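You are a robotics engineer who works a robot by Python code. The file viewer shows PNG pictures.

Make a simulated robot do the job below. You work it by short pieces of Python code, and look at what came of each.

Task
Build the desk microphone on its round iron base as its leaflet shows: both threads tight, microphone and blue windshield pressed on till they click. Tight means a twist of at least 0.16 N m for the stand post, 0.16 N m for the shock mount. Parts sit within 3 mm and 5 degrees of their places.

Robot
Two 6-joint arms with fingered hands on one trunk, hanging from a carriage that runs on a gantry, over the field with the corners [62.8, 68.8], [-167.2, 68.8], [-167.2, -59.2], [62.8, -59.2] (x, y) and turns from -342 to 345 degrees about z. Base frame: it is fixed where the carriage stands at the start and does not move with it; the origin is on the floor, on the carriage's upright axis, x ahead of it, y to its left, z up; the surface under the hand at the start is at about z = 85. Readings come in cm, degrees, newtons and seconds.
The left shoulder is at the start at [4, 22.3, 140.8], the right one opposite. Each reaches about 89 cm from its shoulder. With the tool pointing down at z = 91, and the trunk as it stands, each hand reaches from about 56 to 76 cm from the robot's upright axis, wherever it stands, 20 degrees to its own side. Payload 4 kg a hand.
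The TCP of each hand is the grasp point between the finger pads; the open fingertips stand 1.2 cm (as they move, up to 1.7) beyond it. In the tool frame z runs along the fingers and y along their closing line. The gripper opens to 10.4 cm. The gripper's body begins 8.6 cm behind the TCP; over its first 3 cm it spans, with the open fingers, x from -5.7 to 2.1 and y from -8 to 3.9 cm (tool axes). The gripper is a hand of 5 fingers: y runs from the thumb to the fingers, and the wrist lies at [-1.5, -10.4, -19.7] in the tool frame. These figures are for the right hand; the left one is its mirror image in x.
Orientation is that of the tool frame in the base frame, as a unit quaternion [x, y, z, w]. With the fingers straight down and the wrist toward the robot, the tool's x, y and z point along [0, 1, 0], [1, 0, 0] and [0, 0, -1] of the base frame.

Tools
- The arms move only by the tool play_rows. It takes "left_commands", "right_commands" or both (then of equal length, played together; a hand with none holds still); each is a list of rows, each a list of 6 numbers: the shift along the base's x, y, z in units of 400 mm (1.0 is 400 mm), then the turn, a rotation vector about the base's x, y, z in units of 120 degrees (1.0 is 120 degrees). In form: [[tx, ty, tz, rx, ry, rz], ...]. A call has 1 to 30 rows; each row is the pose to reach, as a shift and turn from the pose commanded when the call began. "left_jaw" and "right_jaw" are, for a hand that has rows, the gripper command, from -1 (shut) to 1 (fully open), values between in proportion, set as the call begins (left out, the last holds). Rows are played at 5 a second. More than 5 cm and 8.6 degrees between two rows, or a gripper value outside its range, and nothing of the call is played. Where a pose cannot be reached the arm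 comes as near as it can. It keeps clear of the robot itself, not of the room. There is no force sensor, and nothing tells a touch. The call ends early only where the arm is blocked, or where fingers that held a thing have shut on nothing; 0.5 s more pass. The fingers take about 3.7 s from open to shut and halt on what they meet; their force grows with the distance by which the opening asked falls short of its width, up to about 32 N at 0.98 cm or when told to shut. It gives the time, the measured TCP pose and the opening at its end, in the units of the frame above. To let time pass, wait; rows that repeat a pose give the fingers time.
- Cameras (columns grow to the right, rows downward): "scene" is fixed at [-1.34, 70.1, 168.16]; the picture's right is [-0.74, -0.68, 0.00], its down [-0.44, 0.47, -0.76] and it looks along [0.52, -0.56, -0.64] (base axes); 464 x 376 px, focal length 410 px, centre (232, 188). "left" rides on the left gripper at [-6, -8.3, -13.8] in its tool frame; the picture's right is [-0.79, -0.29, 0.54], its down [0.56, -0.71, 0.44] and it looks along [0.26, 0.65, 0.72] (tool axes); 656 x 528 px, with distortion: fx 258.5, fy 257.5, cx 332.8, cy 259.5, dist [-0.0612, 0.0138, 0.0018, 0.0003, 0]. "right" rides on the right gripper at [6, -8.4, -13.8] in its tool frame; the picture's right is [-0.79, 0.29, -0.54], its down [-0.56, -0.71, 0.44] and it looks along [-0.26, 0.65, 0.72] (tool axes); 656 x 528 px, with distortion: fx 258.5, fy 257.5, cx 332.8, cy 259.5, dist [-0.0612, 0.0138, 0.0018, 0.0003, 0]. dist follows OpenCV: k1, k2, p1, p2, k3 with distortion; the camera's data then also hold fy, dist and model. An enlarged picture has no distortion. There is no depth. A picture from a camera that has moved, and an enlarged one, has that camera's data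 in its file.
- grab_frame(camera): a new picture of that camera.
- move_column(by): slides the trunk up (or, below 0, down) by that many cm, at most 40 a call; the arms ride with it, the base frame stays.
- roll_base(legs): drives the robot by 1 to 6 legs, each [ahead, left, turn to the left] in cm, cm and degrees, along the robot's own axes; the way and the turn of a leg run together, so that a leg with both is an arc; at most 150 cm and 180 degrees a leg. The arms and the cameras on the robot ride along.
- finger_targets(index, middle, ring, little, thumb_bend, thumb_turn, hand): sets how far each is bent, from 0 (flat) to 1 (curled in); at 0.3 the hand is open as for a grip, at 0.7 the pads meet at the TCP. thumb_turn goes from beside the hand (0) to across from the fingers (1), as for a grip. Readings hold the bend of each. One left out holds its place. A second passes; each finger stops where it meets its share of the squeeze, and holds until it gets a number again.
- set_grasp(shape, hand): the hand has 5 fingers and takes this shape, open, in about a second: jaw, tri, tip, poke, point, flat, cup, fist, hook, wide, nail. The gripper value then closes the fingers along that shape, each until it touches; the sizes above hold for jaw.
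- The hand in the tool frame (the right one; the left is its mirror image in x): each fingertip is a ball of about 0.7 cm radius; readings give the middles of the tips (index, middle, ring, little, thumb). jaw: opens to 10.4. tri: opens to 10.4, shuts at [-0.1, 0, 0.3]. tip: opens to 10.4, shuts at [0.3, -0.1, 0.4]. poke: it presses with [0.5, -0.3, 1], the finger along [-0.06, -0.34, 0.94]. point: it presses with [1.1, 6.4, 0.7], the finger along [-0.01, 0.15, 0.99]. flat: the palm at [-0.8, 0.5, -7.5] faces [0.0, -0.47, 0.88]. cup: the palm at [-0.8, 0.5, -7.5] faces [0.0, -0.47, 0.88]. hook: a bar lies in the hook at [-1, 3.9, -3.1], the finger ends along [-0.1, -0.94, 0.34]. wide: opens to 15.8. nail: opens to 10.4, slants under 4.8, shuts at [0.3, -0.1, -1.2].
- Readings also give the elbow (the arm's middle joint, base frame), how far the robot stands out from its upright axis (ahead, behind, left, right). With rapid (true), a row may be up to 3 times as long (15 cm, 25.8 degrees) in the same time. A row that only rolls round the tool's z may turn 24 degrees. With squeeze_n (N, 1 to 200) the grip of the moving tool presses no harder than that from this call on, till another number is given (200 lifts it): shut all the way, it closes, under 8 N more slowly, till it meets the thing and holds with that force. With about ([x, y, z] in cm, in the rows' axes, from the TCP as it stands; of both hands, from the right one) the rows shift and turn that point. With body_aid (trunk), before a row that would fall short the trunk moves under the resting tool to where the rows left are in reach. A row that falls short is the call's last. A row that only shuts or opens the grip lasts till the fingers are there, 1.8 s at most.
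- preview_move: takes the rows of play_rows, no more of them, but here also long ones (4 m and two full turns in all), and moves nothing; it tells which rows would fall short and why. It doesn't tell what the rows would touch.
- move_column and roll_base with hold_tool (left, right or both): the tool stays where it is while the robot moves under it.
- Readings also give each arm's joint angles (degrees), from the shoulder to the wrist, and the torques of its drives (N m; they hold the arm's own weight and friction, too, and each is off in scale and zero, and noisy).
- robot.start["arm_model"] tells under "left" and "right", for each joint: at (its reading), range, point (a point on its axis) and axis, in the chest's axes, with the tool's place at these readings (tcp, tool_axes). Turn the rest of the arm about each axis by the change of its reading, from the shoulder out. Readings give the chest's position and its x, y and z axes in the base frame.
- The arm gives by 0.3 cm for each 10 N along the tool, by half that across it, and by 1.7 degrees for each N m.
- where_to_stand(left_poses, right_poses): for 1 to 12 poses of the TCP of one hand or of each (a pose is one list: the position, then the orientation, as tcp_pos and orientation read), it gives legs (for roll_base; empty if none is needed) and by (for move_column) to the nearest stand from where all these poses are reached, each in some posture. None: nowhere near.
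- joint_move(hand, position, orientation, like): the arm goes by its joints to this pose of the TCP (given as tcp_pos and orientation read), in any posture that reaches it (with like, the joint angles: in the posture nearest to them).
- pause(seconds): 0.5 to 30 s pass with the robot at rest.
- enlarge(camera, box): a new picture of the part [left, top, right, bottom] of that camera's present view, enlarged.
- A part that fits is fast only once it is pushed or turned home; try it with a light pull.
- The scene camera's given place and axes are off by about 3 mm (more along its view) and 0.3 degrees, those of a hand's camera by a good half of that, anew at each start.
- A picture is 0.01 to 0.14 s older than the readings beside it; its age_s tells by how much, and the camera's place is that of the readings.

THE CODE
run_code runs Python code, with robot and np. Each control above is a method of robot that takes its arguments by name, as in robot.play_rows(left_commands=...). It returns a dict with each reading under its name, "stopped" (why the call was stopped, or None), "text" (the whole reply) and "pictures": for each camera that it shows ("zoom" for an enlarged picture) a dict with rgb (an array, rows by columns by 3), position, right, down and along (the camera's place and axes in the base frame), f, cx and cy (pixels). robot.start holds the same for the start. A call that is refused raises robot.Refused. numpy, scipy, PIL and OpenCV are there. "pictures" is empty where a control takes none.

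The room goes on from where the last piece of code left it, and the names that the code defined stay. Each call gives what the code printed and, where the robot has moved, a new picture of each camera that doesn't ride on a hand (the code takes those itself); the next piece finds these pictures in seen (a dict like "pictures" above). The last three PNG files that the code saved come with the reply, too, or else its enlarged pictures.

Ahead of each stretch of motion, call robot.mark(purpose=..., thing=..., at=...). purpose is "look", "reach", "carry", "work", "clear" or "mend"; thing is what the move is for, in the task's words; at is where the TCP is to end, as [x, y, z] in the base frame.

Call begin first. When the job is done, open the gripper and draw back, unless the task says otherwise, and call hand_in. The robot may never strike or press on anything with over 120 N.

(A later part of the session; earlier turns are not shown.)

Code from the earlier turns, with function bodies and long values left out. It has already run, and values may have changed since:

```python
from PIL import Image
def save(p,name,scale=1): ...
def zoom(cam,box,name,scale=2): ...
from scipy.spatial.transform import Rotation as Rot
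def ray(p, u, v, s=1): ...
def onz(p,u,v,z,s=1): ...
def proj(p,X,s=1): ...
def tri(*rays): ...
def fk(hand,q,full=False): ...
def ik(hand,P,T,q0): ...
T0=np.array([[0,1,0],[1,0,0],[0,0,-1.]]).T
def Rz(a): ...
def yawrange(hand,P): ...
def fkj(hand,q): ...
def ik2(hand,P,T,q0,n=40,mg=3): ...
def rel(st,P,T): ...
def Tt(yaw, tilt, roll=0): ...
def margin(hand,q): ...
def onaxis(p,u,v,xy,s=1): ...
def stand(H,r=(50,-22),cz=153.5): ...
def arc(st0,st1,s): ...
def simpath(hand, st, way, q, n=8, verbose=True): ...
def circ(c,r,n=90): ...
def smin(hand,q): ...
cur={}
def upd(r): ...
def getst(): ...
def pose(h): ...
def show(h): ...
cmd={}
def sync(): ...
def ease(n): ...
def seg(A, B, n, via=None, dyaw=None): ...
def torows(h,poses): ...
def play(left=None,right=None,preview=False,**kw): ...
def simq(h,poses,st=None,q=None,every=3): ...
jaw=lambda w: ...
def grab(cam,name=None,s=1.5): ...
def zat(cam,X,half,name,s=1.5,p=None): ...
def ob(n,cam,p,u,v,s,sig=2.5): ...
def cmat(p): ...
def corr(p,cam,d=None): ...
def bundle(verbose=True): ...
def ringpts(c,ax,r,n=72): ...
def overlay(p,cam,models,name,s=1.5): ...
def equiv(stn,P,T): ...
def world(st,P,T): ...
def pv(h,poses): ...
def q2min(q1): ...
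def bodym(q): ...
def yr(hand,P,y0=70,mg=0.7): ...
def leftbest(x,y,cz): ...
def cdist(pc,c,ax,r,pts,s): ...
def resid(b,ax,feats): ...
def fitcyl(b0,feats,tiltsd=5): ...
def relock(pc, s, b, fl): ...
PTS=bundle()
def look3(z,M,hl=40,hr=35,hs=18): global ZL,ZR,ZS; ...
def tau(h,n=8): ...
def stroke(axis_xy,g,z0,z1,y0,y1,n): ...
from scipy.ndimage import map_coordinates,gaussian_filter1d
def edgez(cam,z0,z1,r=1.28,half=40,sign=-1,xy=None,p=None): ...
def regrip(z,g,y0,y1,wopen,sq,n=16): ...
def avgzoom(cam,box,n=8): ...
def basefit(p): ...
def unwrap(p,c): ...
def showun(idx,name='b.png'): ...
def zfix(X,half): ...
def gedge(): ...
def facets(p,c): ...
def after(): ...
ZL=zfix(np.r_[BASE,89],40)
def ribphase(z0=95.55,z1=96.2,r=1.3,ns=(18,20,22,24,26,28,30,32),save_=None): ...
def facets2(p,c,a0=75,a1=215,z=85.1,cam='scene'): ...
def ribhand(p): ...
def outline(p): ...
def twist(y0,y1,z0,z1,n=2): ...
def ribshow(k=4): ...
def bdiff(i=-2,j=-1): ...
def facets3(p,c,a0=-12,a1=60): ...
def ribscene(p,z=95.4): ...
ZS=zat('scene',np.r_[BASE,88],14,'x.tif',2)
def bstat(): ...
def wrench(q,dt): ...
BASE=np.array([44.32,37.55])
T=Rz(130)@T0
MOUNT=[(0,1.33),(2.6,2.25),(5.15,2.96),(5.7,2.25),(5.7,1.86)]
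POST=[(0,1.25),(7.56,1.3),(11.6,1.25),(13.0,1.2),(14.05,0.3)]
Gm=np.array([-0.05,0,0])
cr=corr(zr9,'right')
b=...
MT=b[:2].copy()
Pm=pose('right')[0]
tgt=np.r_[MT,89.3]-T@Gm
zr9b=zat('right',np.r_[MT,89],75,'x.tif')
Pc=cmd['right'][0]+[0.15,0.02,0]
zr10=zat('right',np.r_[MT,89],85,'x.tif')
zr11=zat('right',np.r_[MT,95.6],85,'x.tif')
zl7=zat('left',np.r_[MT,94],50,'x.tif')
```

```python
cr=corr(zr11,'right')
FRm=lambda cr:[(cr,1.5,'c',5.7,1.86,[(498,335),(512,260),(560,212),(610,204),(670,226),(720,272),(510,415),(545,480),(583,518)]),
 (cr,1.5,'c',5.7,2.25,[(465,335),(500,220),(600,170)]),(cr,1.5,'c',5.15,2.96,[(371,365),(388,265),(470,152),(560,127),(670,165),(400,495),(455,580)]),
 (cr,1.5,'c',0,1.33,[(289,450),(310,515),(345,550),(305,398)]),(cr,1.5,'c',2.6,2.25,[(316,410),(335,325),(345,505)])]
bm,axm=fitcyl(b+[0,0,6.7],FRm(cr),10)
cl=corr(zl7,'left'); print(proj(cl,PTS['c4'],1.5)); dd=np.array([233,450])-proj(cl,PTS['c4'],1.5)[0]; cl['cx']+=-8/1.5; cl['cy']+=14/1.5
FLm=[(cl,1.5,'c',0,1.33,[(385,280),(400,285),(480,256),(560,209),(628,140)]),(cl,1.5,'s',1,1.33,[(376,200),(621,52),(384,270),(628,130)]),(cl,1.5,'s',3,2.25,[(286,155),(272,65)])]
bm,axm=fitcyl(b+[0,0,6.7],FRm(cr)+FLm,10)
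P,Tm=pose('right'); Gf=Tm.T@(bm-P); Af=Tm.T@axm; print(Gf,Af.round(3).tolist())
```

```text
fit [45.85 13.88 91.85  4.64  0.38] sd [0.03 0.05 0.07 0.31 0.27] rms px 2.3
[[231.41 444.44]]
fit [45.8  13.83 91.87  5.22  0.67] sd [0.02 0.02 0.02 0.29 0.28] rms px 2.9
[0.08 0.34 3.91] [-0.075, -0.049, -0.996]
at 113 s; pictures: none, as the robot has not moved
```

```python
def comp(Af):
    v=np.cross(Af,[0,0,-1]); return Rot.from_rotvec(v/np.linalg.norm(v)*np.arcsin(np.linalg.norm(v))).as_matrix()
Rc=comp(Af); T=Rz(168)@T0@Rc; print(T@Af)
P=np.r_[BASE,102.6]-T@Gf
rp=seg(cmd['right'],(P,T),14,via=[[46,16,107],[P[0],P[1]-2,111]])
simq('right',rp,every=7)
robot.mark(purpose='carry',thing='shock mount',at=P.tolist())
play(right=rp); show('right'); print(cmd['right'][0],cur['right_fingertips'])
Pm,Tm=pose('right'); PB=np.r_[BASE,87.72]
look3(102.5,[(Pm+Tm@Gf,Tm@Af,MOUNT),(PB,[0,0,1],POST[1:])],hl=55,hr=85,hs=30)
```

```text
[0. 0. 1.]
0 [   4.   38.    0.   58.   78.  -82. -113.] e 0.00 s 5.2
7 [  13.   29.    0.   81.   64. -103. -104.] e 0.00 s 8.0
13 [  28.   15.    0.   64.   44. -108. -122.] e 0.00 s 6.9
right [ 44.46  37.31 106.59] yaw 167.9 z [0.065, 0.066, -0.996] w 4.31 q [27.6, 14.6, 0.0, 64.0, 43.9, -108.3, -122.2] tau [14.41, 4.79, -0.14, 6.41, -0.11, -0.3, -0.03]
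[ 44.43  37.31 106.52] [[0.82, 2.64, 0.27], [-1.02, 2.7, 0.33], [-2.75, -0.51, -6.48], [-4.32, -0.8, -7.0], [-0.03, -3.07, 0.29]]
at 116 s; pictures: scene, a.png, b.png, c.png
```

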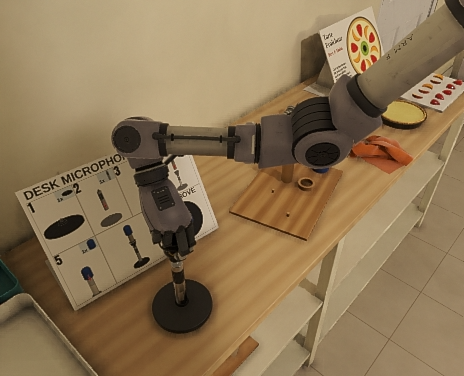

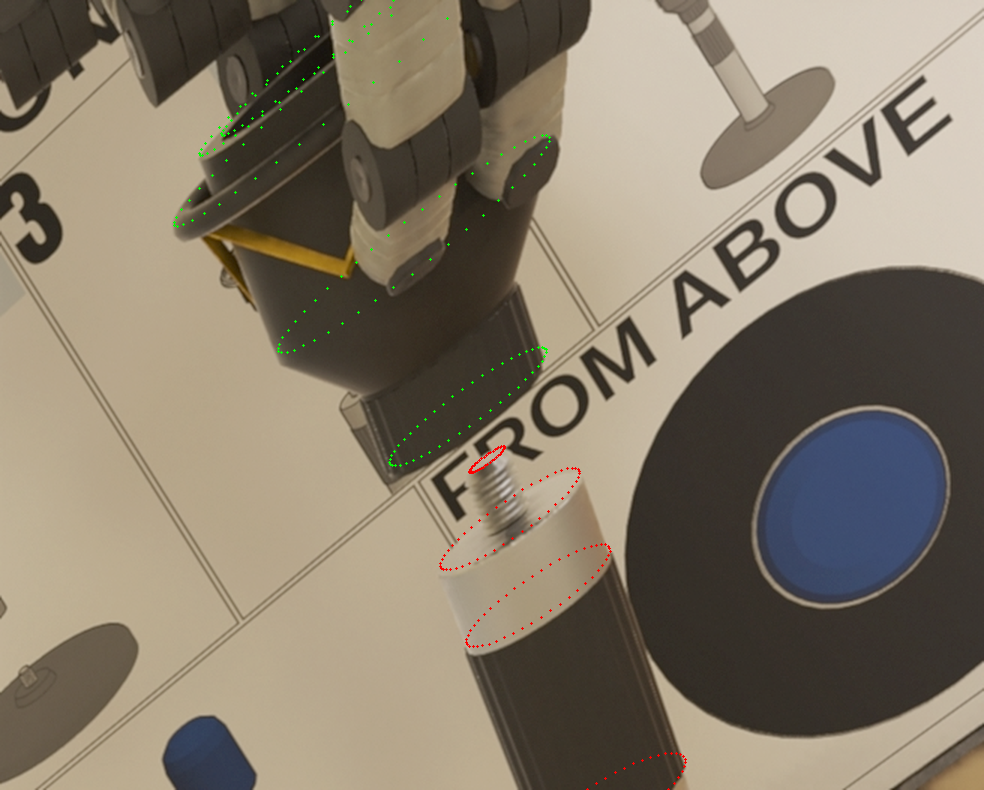

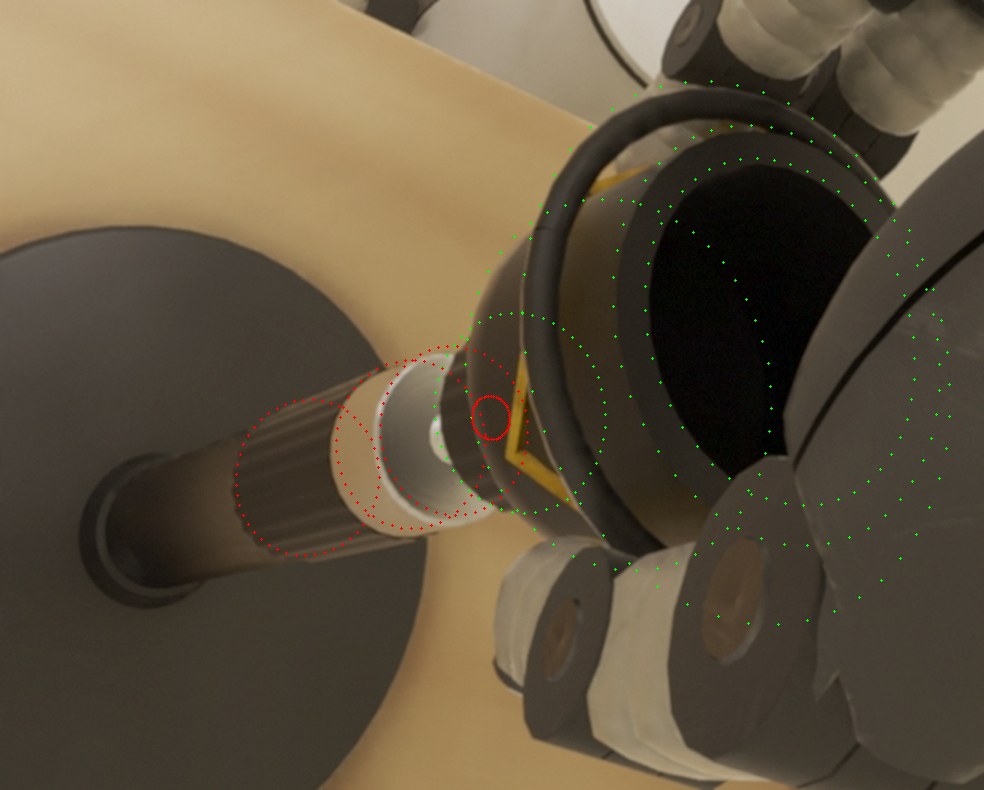

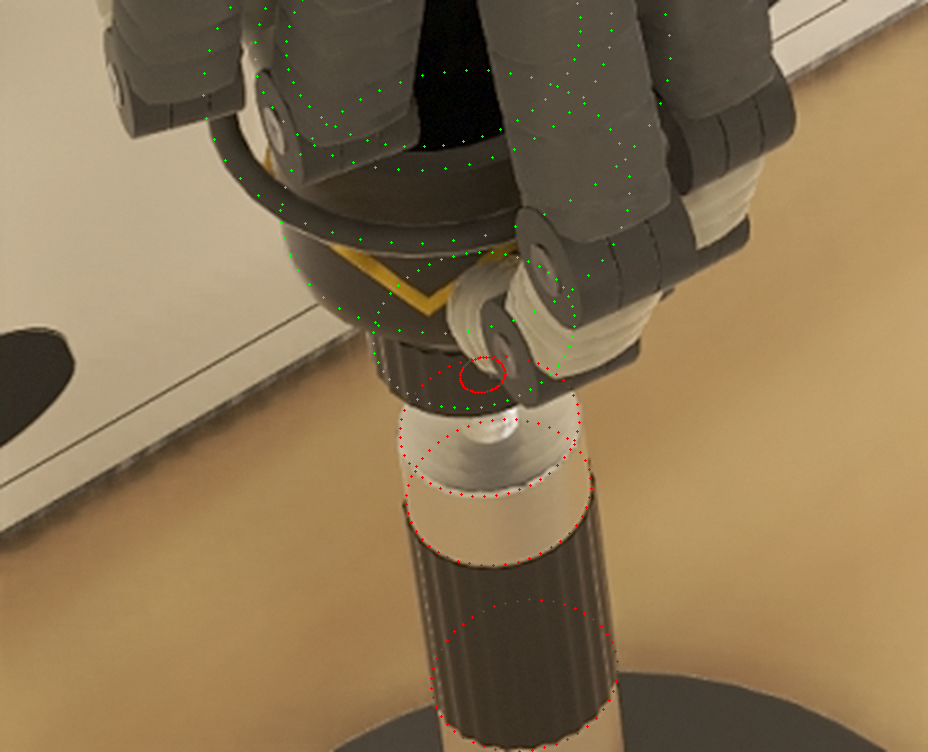

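```python
cl=relock(corr(ZL,'left'),1.5,PB,[('c',11.6,1.27,[(467,653),(500,648),(550,621),(590,585),(612,555)]),('s',12,1.25,[(445,585),(465,645),(585,483),(608,548)])])
cr=relock(corr(ZR,'right'),1.5,PB,[('c',11.6,1.25,[(331,450),(345,500),(400,536),(350,395)]),('c',12.95,1.25,[(374,440),(400,503),(455,527),(400,370)])])
cs=relock(corr(ZS,'scene'),2,PB,[('c',11.6,1.25,[(420,535),(490,567),(560,547)]),('s',10,1.3,[(403,512),(436,705),(595,485),(618,665)])])
FL=[(cl,1.5,'s',1,1.33,[(360,400),(392,475),(519,287),(545,360)]),(cl,1.5,'c',0,1.33,[(395,480),(440,458),(500,420)]),(cl,1.5,'s',3,2.25,[(280,355),(245,270),(203,165)])]
FR=[(cr,1.5,'c',0,1.33,[(440,410),(455,468),(490,502),(452,362)]),(cr,1.5,'c',2.6,2.25,[(467,365),(490,455),(485,290)]),(cr,1.5,'c',5.15,2.96,[(523,320),(540,220),(620,110),(712,86),(820,125),(550,450),(608,540)]),(cr,1.5,'c',5.7,1.86,[(649,295),(665,218),(712,173),(760,164),(820,186),(870,232),(660,372),(695,438),(735,478)])]
FS=[(cs,2,'c',0,1.33,[(378,370),(410,403),(460,416),(510,408)]),(cs,2,'c',2.6,2.25,[(320,303),(400,343)]),(cs,2,'c',5.15,2.96,[(209,130),(260,208),(400,252),(500,244)])]
fitcyl(np.r_[BASE,102.6],FL+FR);fitcyl(np.r_[BASE,102.6],FS+FR);bm,axm=fitcyl(np.r_[BASE,102.6],FL+FR+FS)
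print(Tm.T@(bm-Pm),Tm.T@axm)
```

```text
relock [-0.02 -0.14] 2.1
relock [ 0.05 -0.11] 2.3
relock [-0.02 -0.04] 1.7
fit [ 44.23  37.68 102.63  -0.13  -0.45] sd [0.02 0.02 0.02 0.26 0.21] rms px 2.1
fit [ 44.27  37.65 102.68  -0.3   -0.37] sd [0.02 0.02 0.01 0.27 0.2 ] rms px 2.1
fit [ 44.26  37.65 102.67  -0.26  -0.35] sd [0.02 0.02 0.01 0.26 0.18] rms px 2.2
[0.01 0.47 3.92] [-0.07 -0.05 -1.  ]
at 116 s; pictures: none, as the robot has not moved
```

```python
Pc,Tc=cmd['right']; Pm0=pose('right')[0]; d=np.array([0.06,-0.10,0])
robot.mark(purpose='carry',thing='shock mount',at=(Pc+d+[0,0,-1.55]).tolist())
play(right=[(Pc+d*a+[0,0,z],Tc) for a,z in((0.7,-0.25),(1,-0.6),(1,-0.9),(1,-1.15),(1,-1.35),(1,-1.55))])
show('right');print(pose('right')[0]-Pm0,cur['right_fingertips'])
look3(102.5,[(np.r_[BASE,101.2],[0,0,1],MOUNT),(PB,[0,0,1],POST[1:4])],hl=55,hr=85,hs=30)
```

```text
right [ 44.58  37.3  105.3 ] yaw 167.9 z [0.065, 0.066, -0.996] w 4.29 q [28.4, 14.3, 0.0, 60.1, 42.9, -106.1, -124.5] tau [14.08, 4.08, -0.81, 5.32, -0.65, 0.39, -0.2]
[ 0.12 -0.01 -1.29] [[0.82, 2.64, 0.27], [-1.02, 2.7, 0.33], [-2.75, -0.51, -6.48], [-4.32, -0.8, -7.0], [-0.11, -3.15, 0.28]]
at 118 s; pictures: scene, a.png, b.png, c.png
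```

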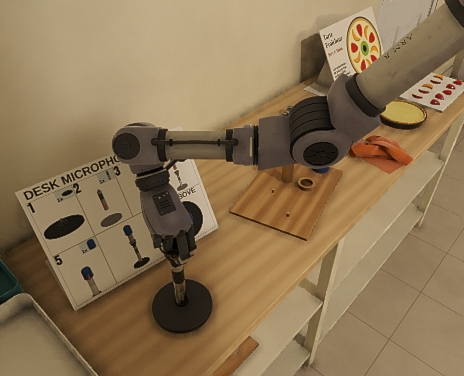

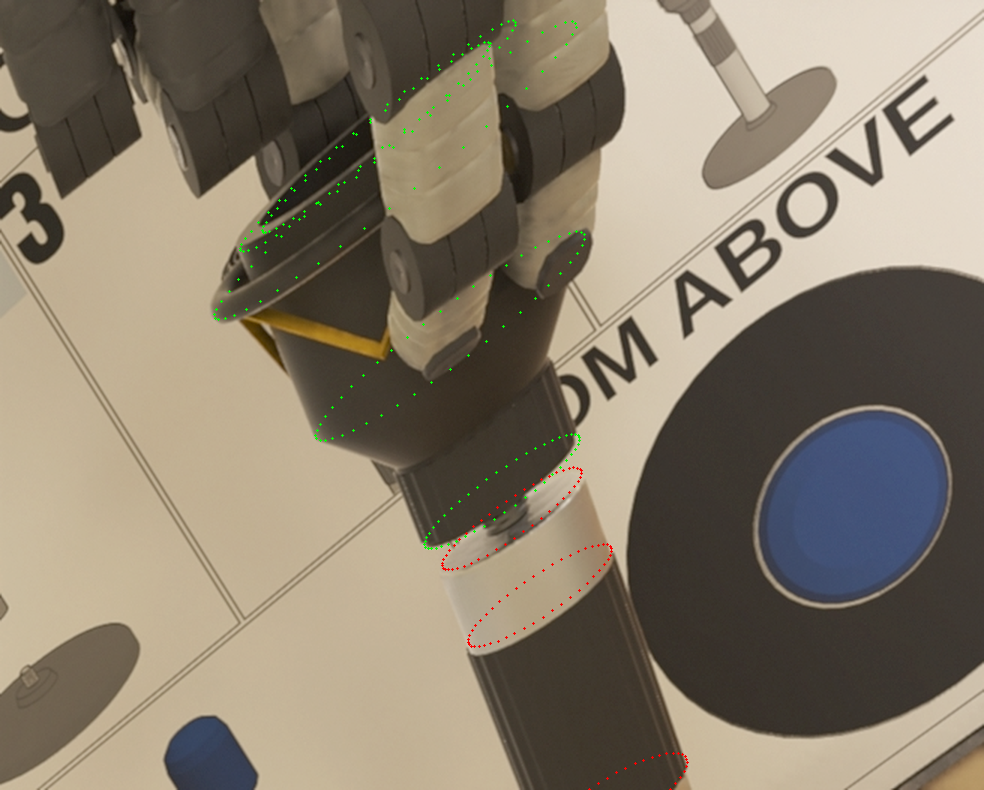

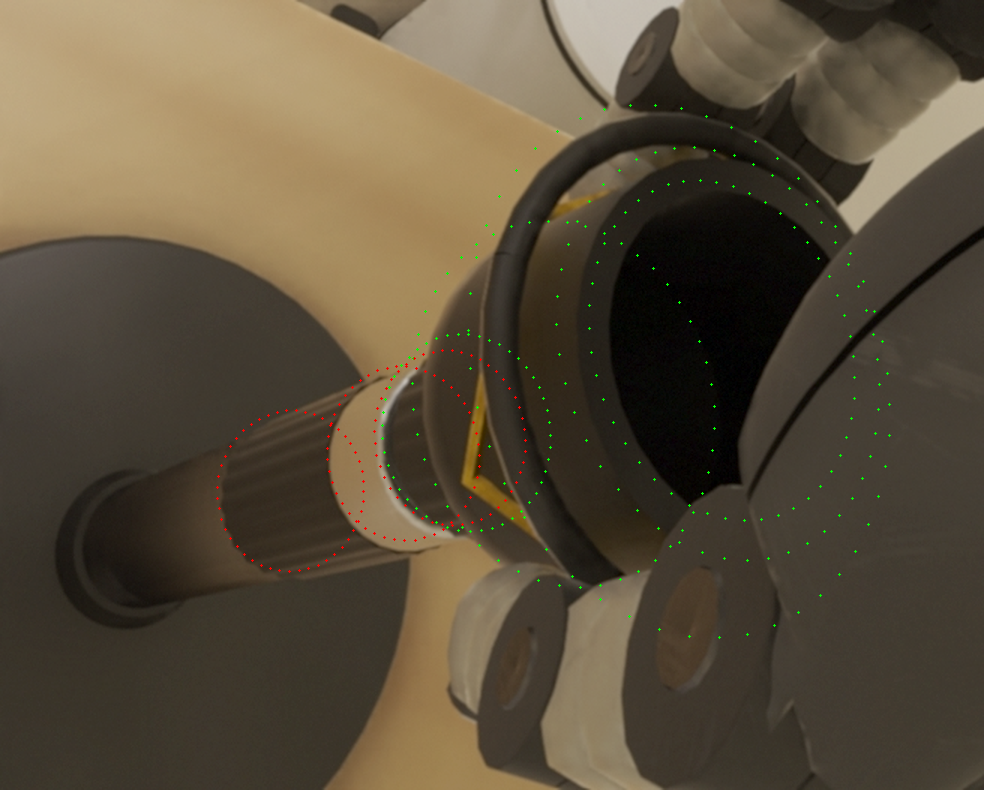

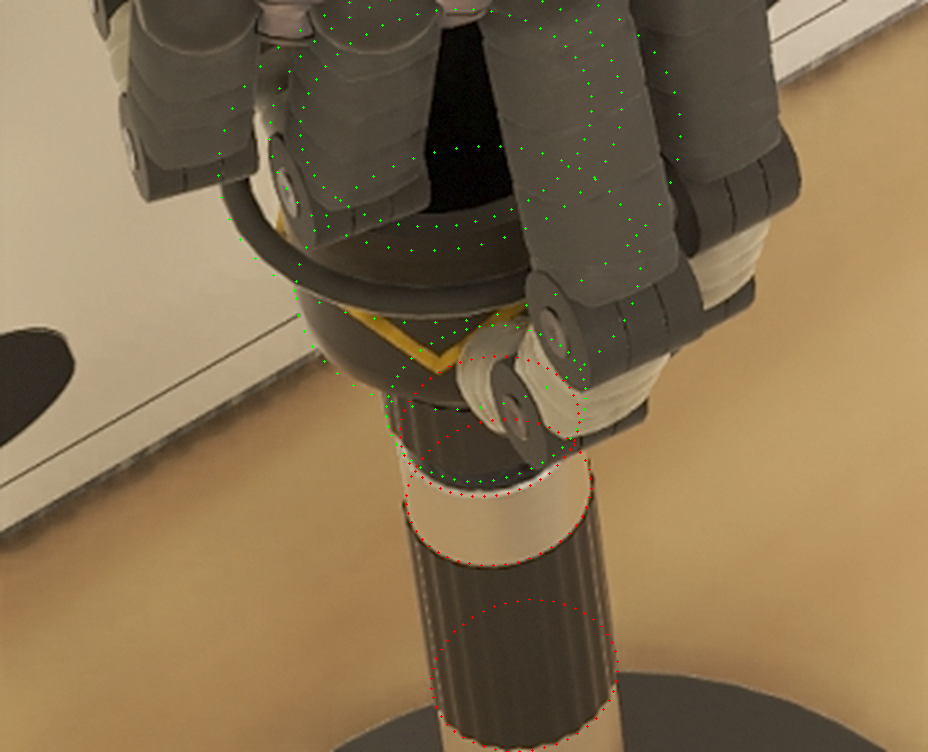

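```python
def mgap(name=None):
    p=zat('left',np.r_[BASE,101.5],36,'x.tif'); pc=corr(p,'left'); gr=p['rgb'].mean(2)
    if name: overlay(p,'left',[],name)
    e0=edgez('left',98.7,99.9,r=1.27,sign=1,p=p)
    a0=np.arctan2(*(pc['position'][:2]-BASE)[::-1]); zz=np.arange(100.2,101.8,0.005); prof=0
    for a in a0+np.r_[np.linspace(-0.8,-0.45,15),np.linspace(0.45,0.8,15)]:
        uv=proj(pc,np.c_[np.tile(BASE+1.3*np.array([np.cos(a),np.sin(a)]),(len(zz),1)),zz]); prof=prof+map_coordinates(gr,[uv[:,1],uv[:,0]],order=1)
    d=gaussian_filter1d(np.log(prof),6,order=1); return round(float(zz[np.argmin(d)]-e0),3)
print('foot above grip top',mgap())
Pc,Tc=cmd['right']; A=np.r_[BASE,0]
rp=[(A+Rz(-8.5*k)@(Pc-A)+[0,0,0.05*min(k,2)/2-0.1*k/30],Rz(-8.5*k)@Tc) for k in range(1,31)]
r=play(right=rp,preview=True)
if r['text'].startswith('every'):
    robot.mark(purpose='work',thing='shock mount',at=rp[-1][0].tolist())
    play(right=rp); show('right'); print(cmd['right'][0],cur['right_fingertips'])
    print('foot above grip top',mgap('a.png')); zat('right',np.r_[BASE,103],85,'b.png',1); bstat()
```

```text
foot above grip top 2.045
every row is in reach
right fingertips at the last pose, as now bent (base frame): [[45.6, 35.2, 104.5], [43.8, 35.1, 104.7], [42.5, 37.8, 111.7], [40.9, 38.0, 112.4], [44.4, 40.9, 105.0]]
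right [ 44.83  37.74 105.15] yaw -87.2 z [-0.077, 0.04, -0.996] w 4.25 q [31.8, -2.6, 0.0, 46.7, -23.1, -106.4, 134.5] tau [13.69, -2.13, -0.81, 4.78, -0.3, -0.68, -0.17]
[ 44.6   37.8  104.92] [[0.82, 2.64, 0.27], [-0.99, 2.71, 0.39], [-2.75, -0.51, -6.48], [-4.32, -0.8, -7.0], [0.02, -3.13, 0.14]]
foot above grip top 1.965
[44.32 37.56] (6.939, 0.003, 3.4) (95.256, 24, 0.0068, 5.7)
at 124 s; pictures: scene, a.png, b.png
```

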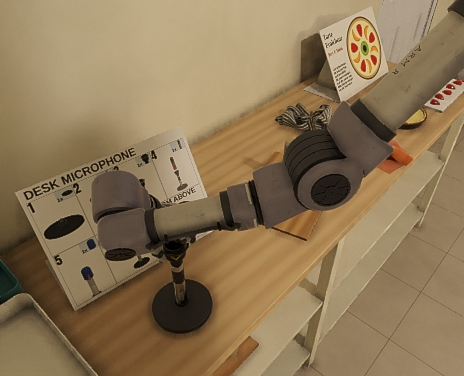

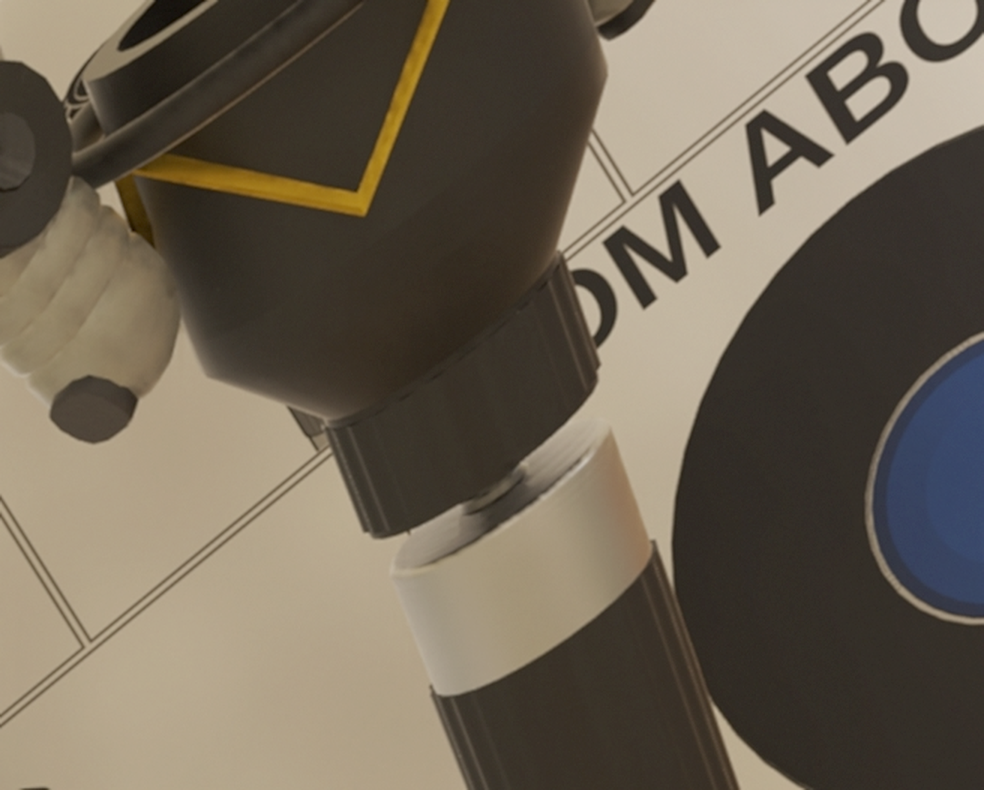

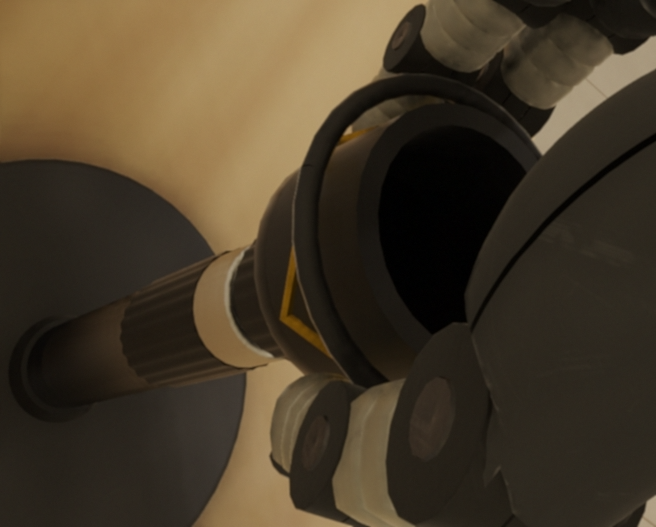

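```python
AXY=BASE+[-0.03,-0.08]; g=np.array([-0.08,-0.05]); YA,YB=180,-110
st_=stroke(AXY,g,105.05,104.9,YA,YB,24); simq('right',st_[::-1],every=23)
Pc,Tc=cmd['right']; robot.mark(purpose='work',thing='shock mount',at=[44.3,37.5,104.9])
ret=stroke(AXY,g,105.1,105.1,-87,YA,16)
play(right=[(Pc,Tc),(ret[0][0],Rz(-83)@T0)]+ret,right_jaw=jaw(7.2))
show('right'); print(mgap())
play(right=[cmd['right']],right_jaw=-1,squeeze_n=16)
show('right'); print(cur['right_fingertips']); MB=[250,245,400,380]; mz=[zoom('right',MB,'x.tif')]
play(right=st_); show('right'); print(cur['right_fingertips']); mz.append(zoom('right',MB,'x.tif'))
print('foot above grip top',mgap('a.png')); bstat()
def mshow(): Image.fromarray(np.hstack([np.clip(p['rgb']*1.6,0,255).astype(np.uint8) for p in mz[-2:]])).save('b.png')
mshow()
```

```text
0 [  37.   -1.    0.   37.  -14. -109.  159.] e 0.02 s 4.9
23 [  35.   12.    0.   47.   37. -108. -131.] e 0.00 s 4.6
right [ 44.42  37.38 105.26] yaw -179.9 z [0.006, 0.006, -1.0] w 6.94 q [37.7, 10.7, 0.0, 43.1, 32.8, -109.4, -137.8] tau [15.87, 2.24, -0.57, 5.84, -0.45, -0.7, -0.05]
1.965
right [ 44.26  37.36 105.24] yaw 179.8 z [0.0, 0.006, -1.0] w 4.08 q [37.9, 10.7, 0.0, 42.6, 32.8, -109.3, -137.7] tau [18.33, 3.11, -0.31, 6.03, -0.2, -0.81, -0.07]
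[[0.8, 2.42, 0.39], [-0.98, 2.29, 0.35], [-2.55, -0.7, -5.96], [-4.2, -0.99, -6.7], [-0.01, -3.19, 0.23]]
right [ 44.58  37.22 105.04] yaw -110.4 z [-0.001, -0.004, -1.0] w 4.0 q [37.8, -1.2, 0.0, 36.4, -14.0, -109.0, 159.0] tau [15.67, -1.53, -0.13, 5.13, -0.52, -1.49, -0.16]
[[0.8, 2.42, 0.39], [-0.98, 2.29, 0.35], [-2.64, -0.34, -6.5], [-4.26, -0.72, -6.93], [-0.01, -3.28, 0.28]]
foot above grip top 1.86
[44.32 37.55] (6.939, 0.0029, 3.6) (95.269, 24, 0.0071, 6.44)
at 137 s; pictures: scene, a.png, b.png
```

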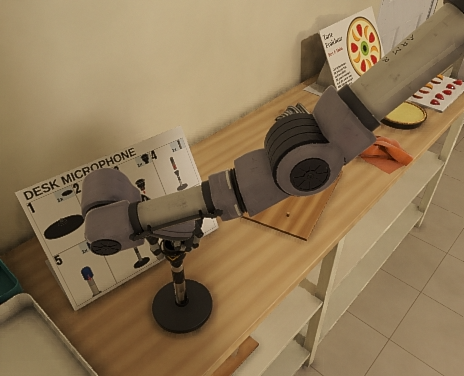

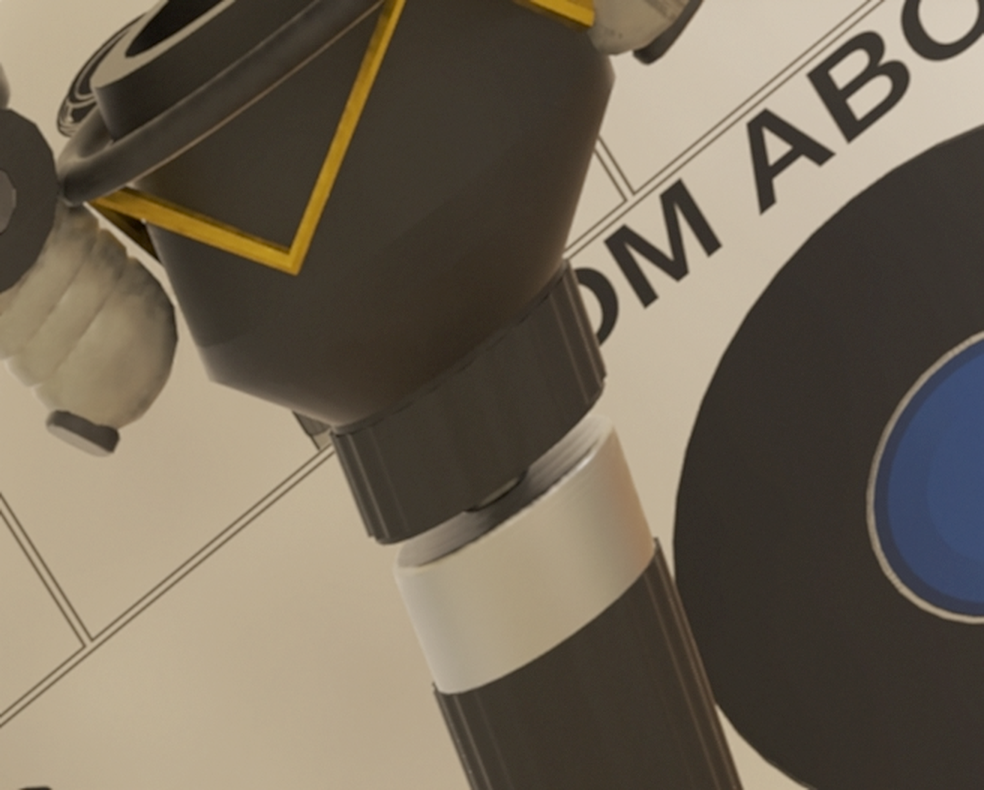

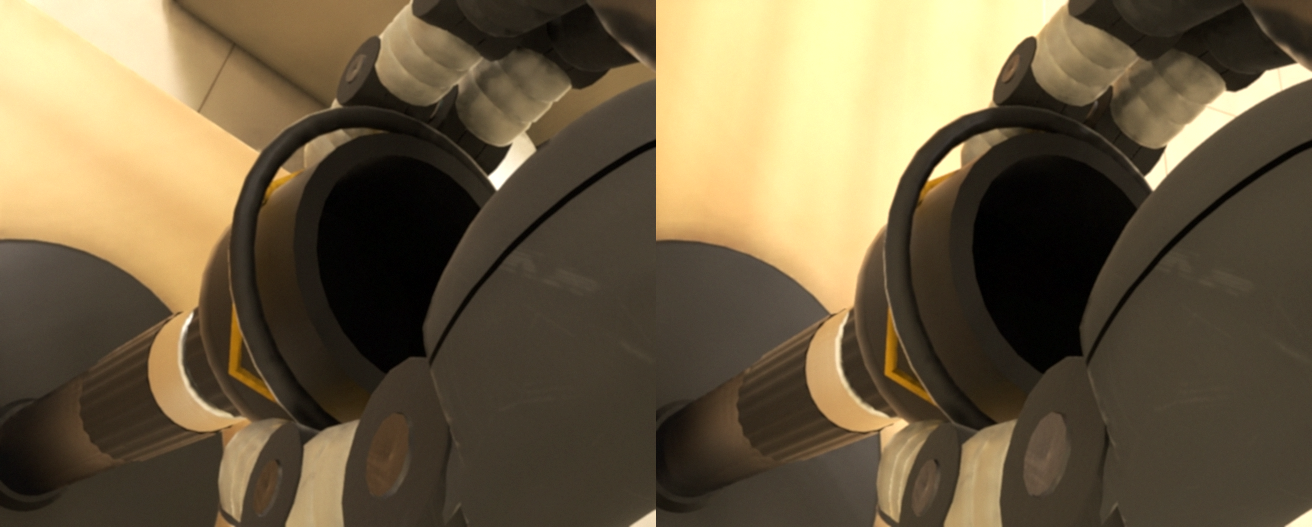

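```python
z=105.0; last=1.86
def mstroke(z,sq=16):
    robot.mark(purpose='work',thing='shock mount',at=[44.3,37.5,float(z)])
    regrip(z,g,YB,YA,7.2,sq,n=17); mz.append(zoom('right',MB,'x.tif'))
    play(right=stroke(AXY,g,z-0.05,z-0.2,YA,YB,23)); mz.append(zoom('right',MB,'x.tif'))
for k in range(3):
    mstroke(z); z-=0.1; m=mgap('a.png'); print(m); show('right'); print(cur['right_fingertips']); bstat()
    if last-m<0.07 or m<1.56 or cur.get('stopped'): break
    last=m
mshow()
```

```text
1.51
right [ 44.5   37.45 104.98] yaw -110.5 z [0.001, -0.006, -1.0] w 4.04 q [38.3, -1.3, 0.0, 35.3, -14.1, -108.7, 159.3] tau [15.89, -1.35, -0.13, 4.42, -0.57, -1.36, -0.07]
[[0.74, 2.51, 0.4], [-1.03, 2.25, 0.44], [-2.67, -0.55, -6.71], [-4.35, -0.78, -7.07], [-0.01, -3.22, 0.25]]
[44.31 37.55] (6.94, 0.0031, 3.46) (95.269, 24, 0.0069, 6.64)
at 150 s; pictures: scene, a.png, b.png
```

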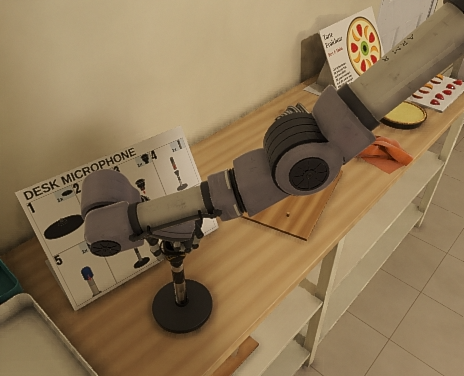

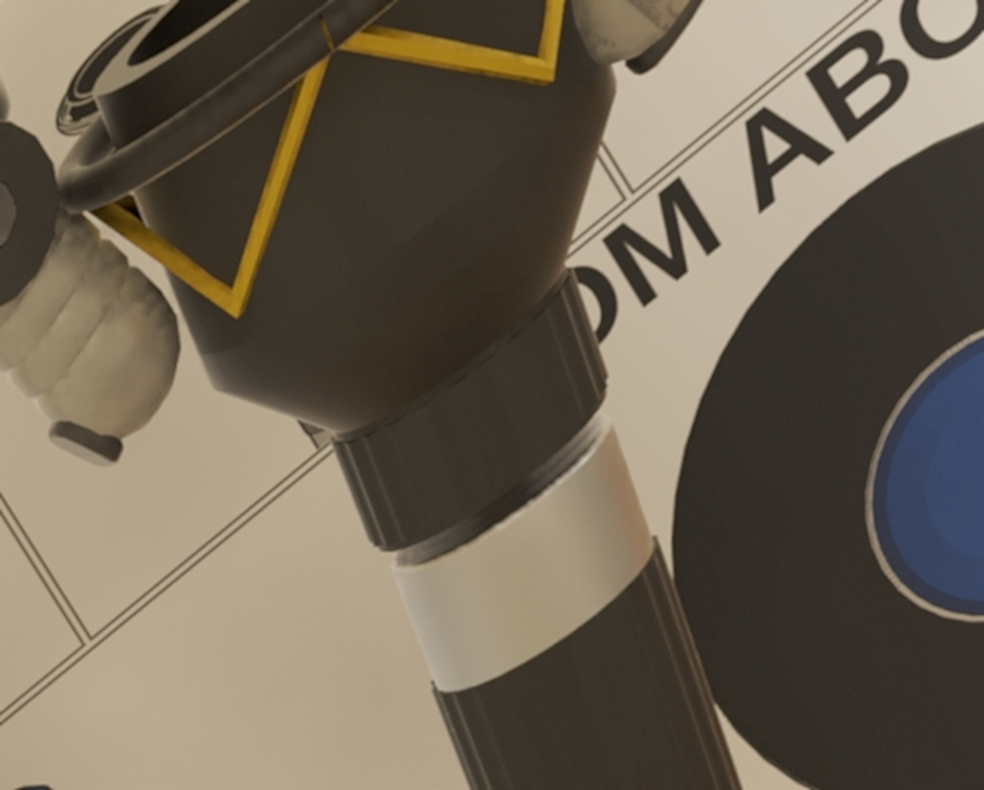

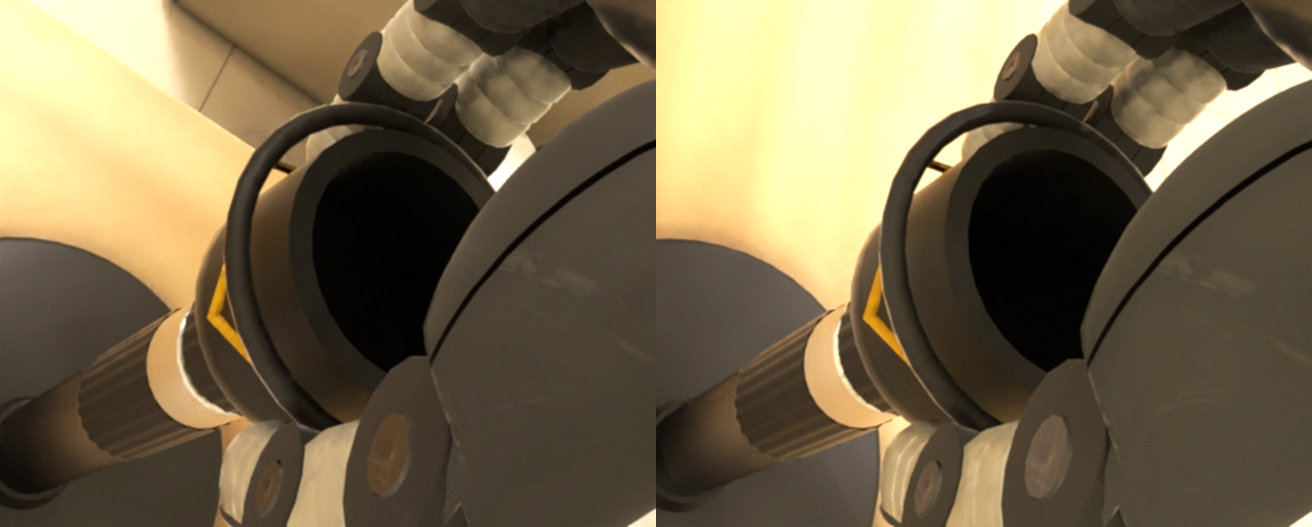

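```python
mstroke(z); z-=0.1; mgap('c.png'); show('right'); print(cur['right_fingertips']); bstat(); mshow()
overlay(zat('left',np.r_[BASE,100.7],18,'x.tif'),'left',[],'a.png')
```

```text
right [ 44.58  37.27 104.67] yaw -110.4 z [0.0, -0.0, -1.0] w 4.08 q [38.0, -1.2, 0.0, 35.8, -14.0, -108.5, 159.1] tau [15.99, -1.87, -0.73, 5.14, -0.54, -1.57, -0.06]
[[0.8, 2.34, 0.4], [-0.95, 2.31, 0.41], [-2.68, -0.44, -6.52], [-4.22, -0.69, -6.96], [0.02, -3.25, 0.24]]
[44.31 37.55] (6.938, 0.0029, 3.43) (95.27, 24, 0.0067, 6.68)
at 162 s; pictures: scene, c.png, b.png, a.png
```

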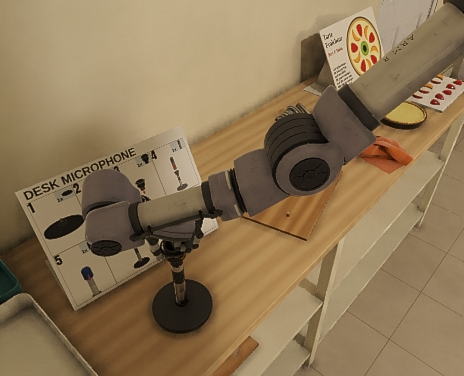

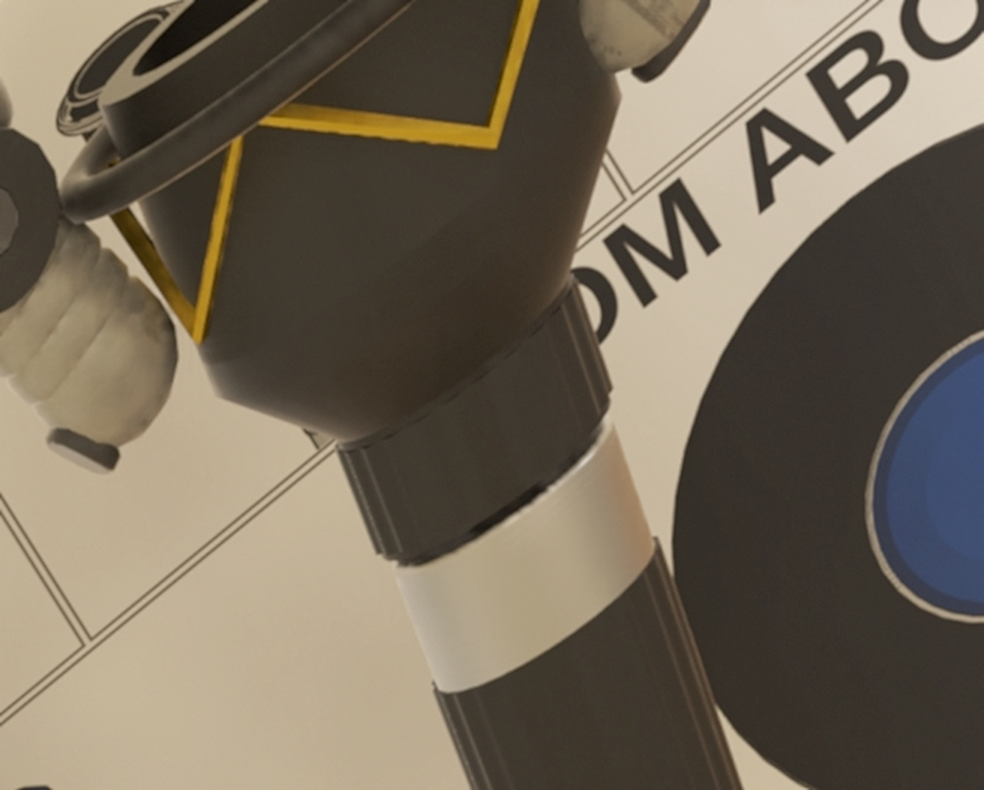

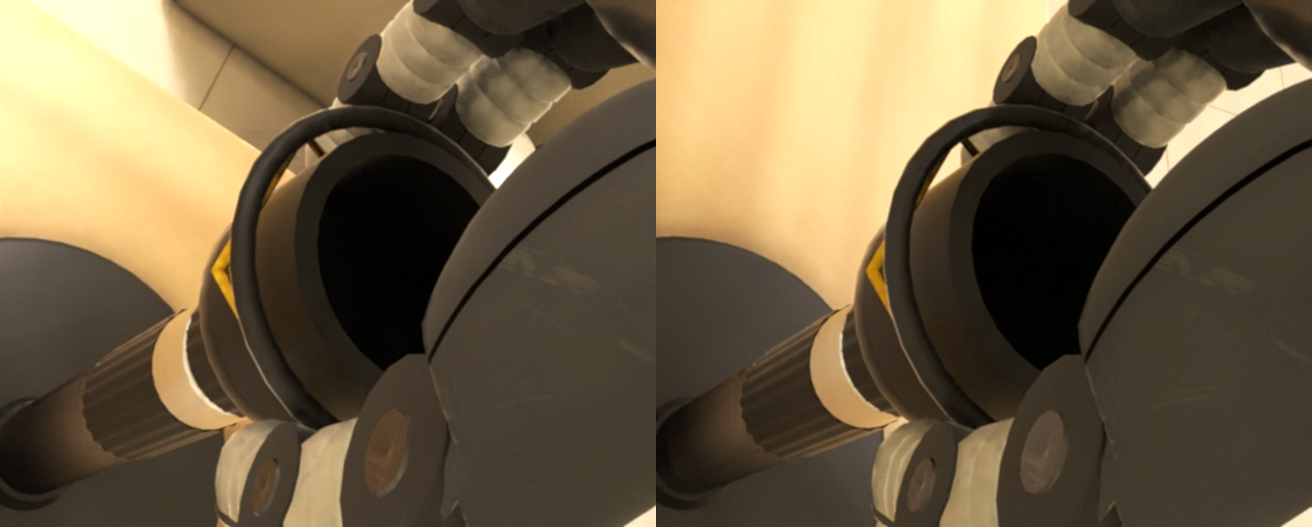

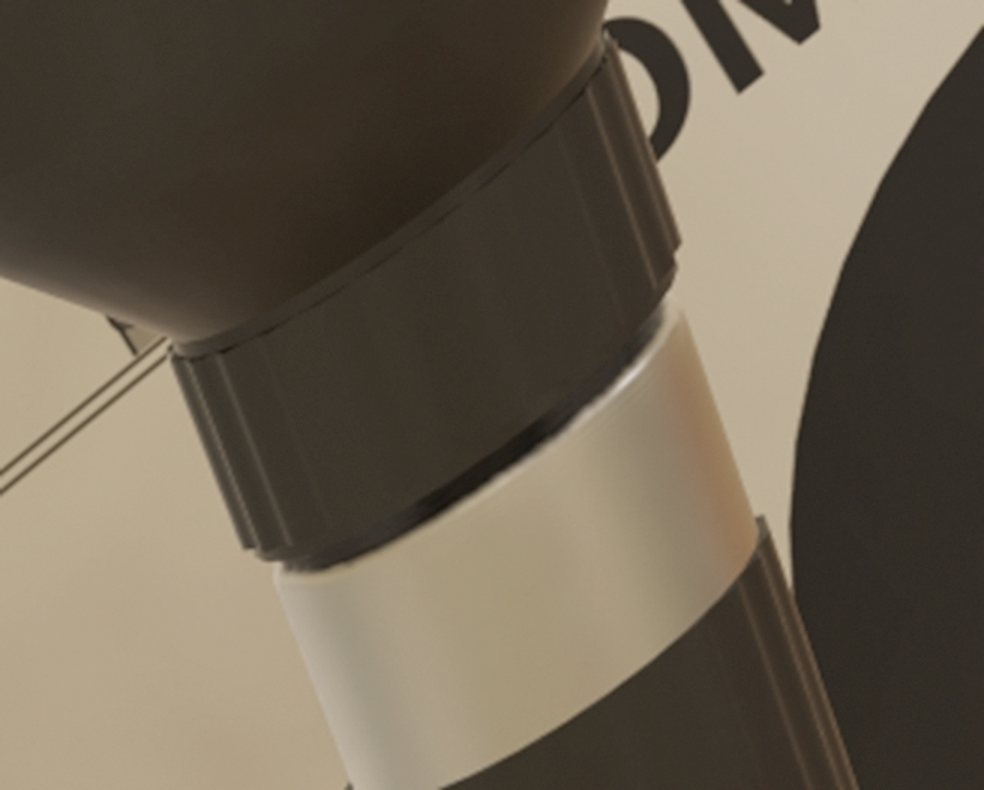

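```python
robot.mark(purpose='work',thing='shock mount',at=[44.3,37.5,float(z)])
regrip(z,g,YB,YA,7.2,20,n=17); mz.append(zoom('right',MB,'x.tif'))
play(right=stroke(AXY,g,z-0.05,z-0.2,YA,-80,21)); mz.append(zoom('right',MB,'x.tif'))
show('right'); print(cur['right_fingertips']); bstat(); mshow()
overlay(zat('left',np.r_[BASE,100.7],18,'x.tif'),'left',[],'a.png')
```

```text
right [ 44.62  37.37 104.71] yaw -80.1 z [0.002, 0.0, -1.0] w 4.01 q [27.8, -4.7, 0.0, 50.0, -32.0, -102.6, 131.2] tau [14.34, -1.84, -0.47, 5.19, -1.16, -1.7, -0.16]
[[0.8, 2.48, 0.26], [-0.99, 2.39, 0.4], [-2.74, -0.46, -6.53], [-4.33, -0.69, -7.13], [0.02, -3.1, 0.17]]
[44.32 37.54] (6.939, 0.0032, 3.41) (95.278, 24, 0.0069, -7.17)
at 174 s; pictures: scene, b.png, a.png
```

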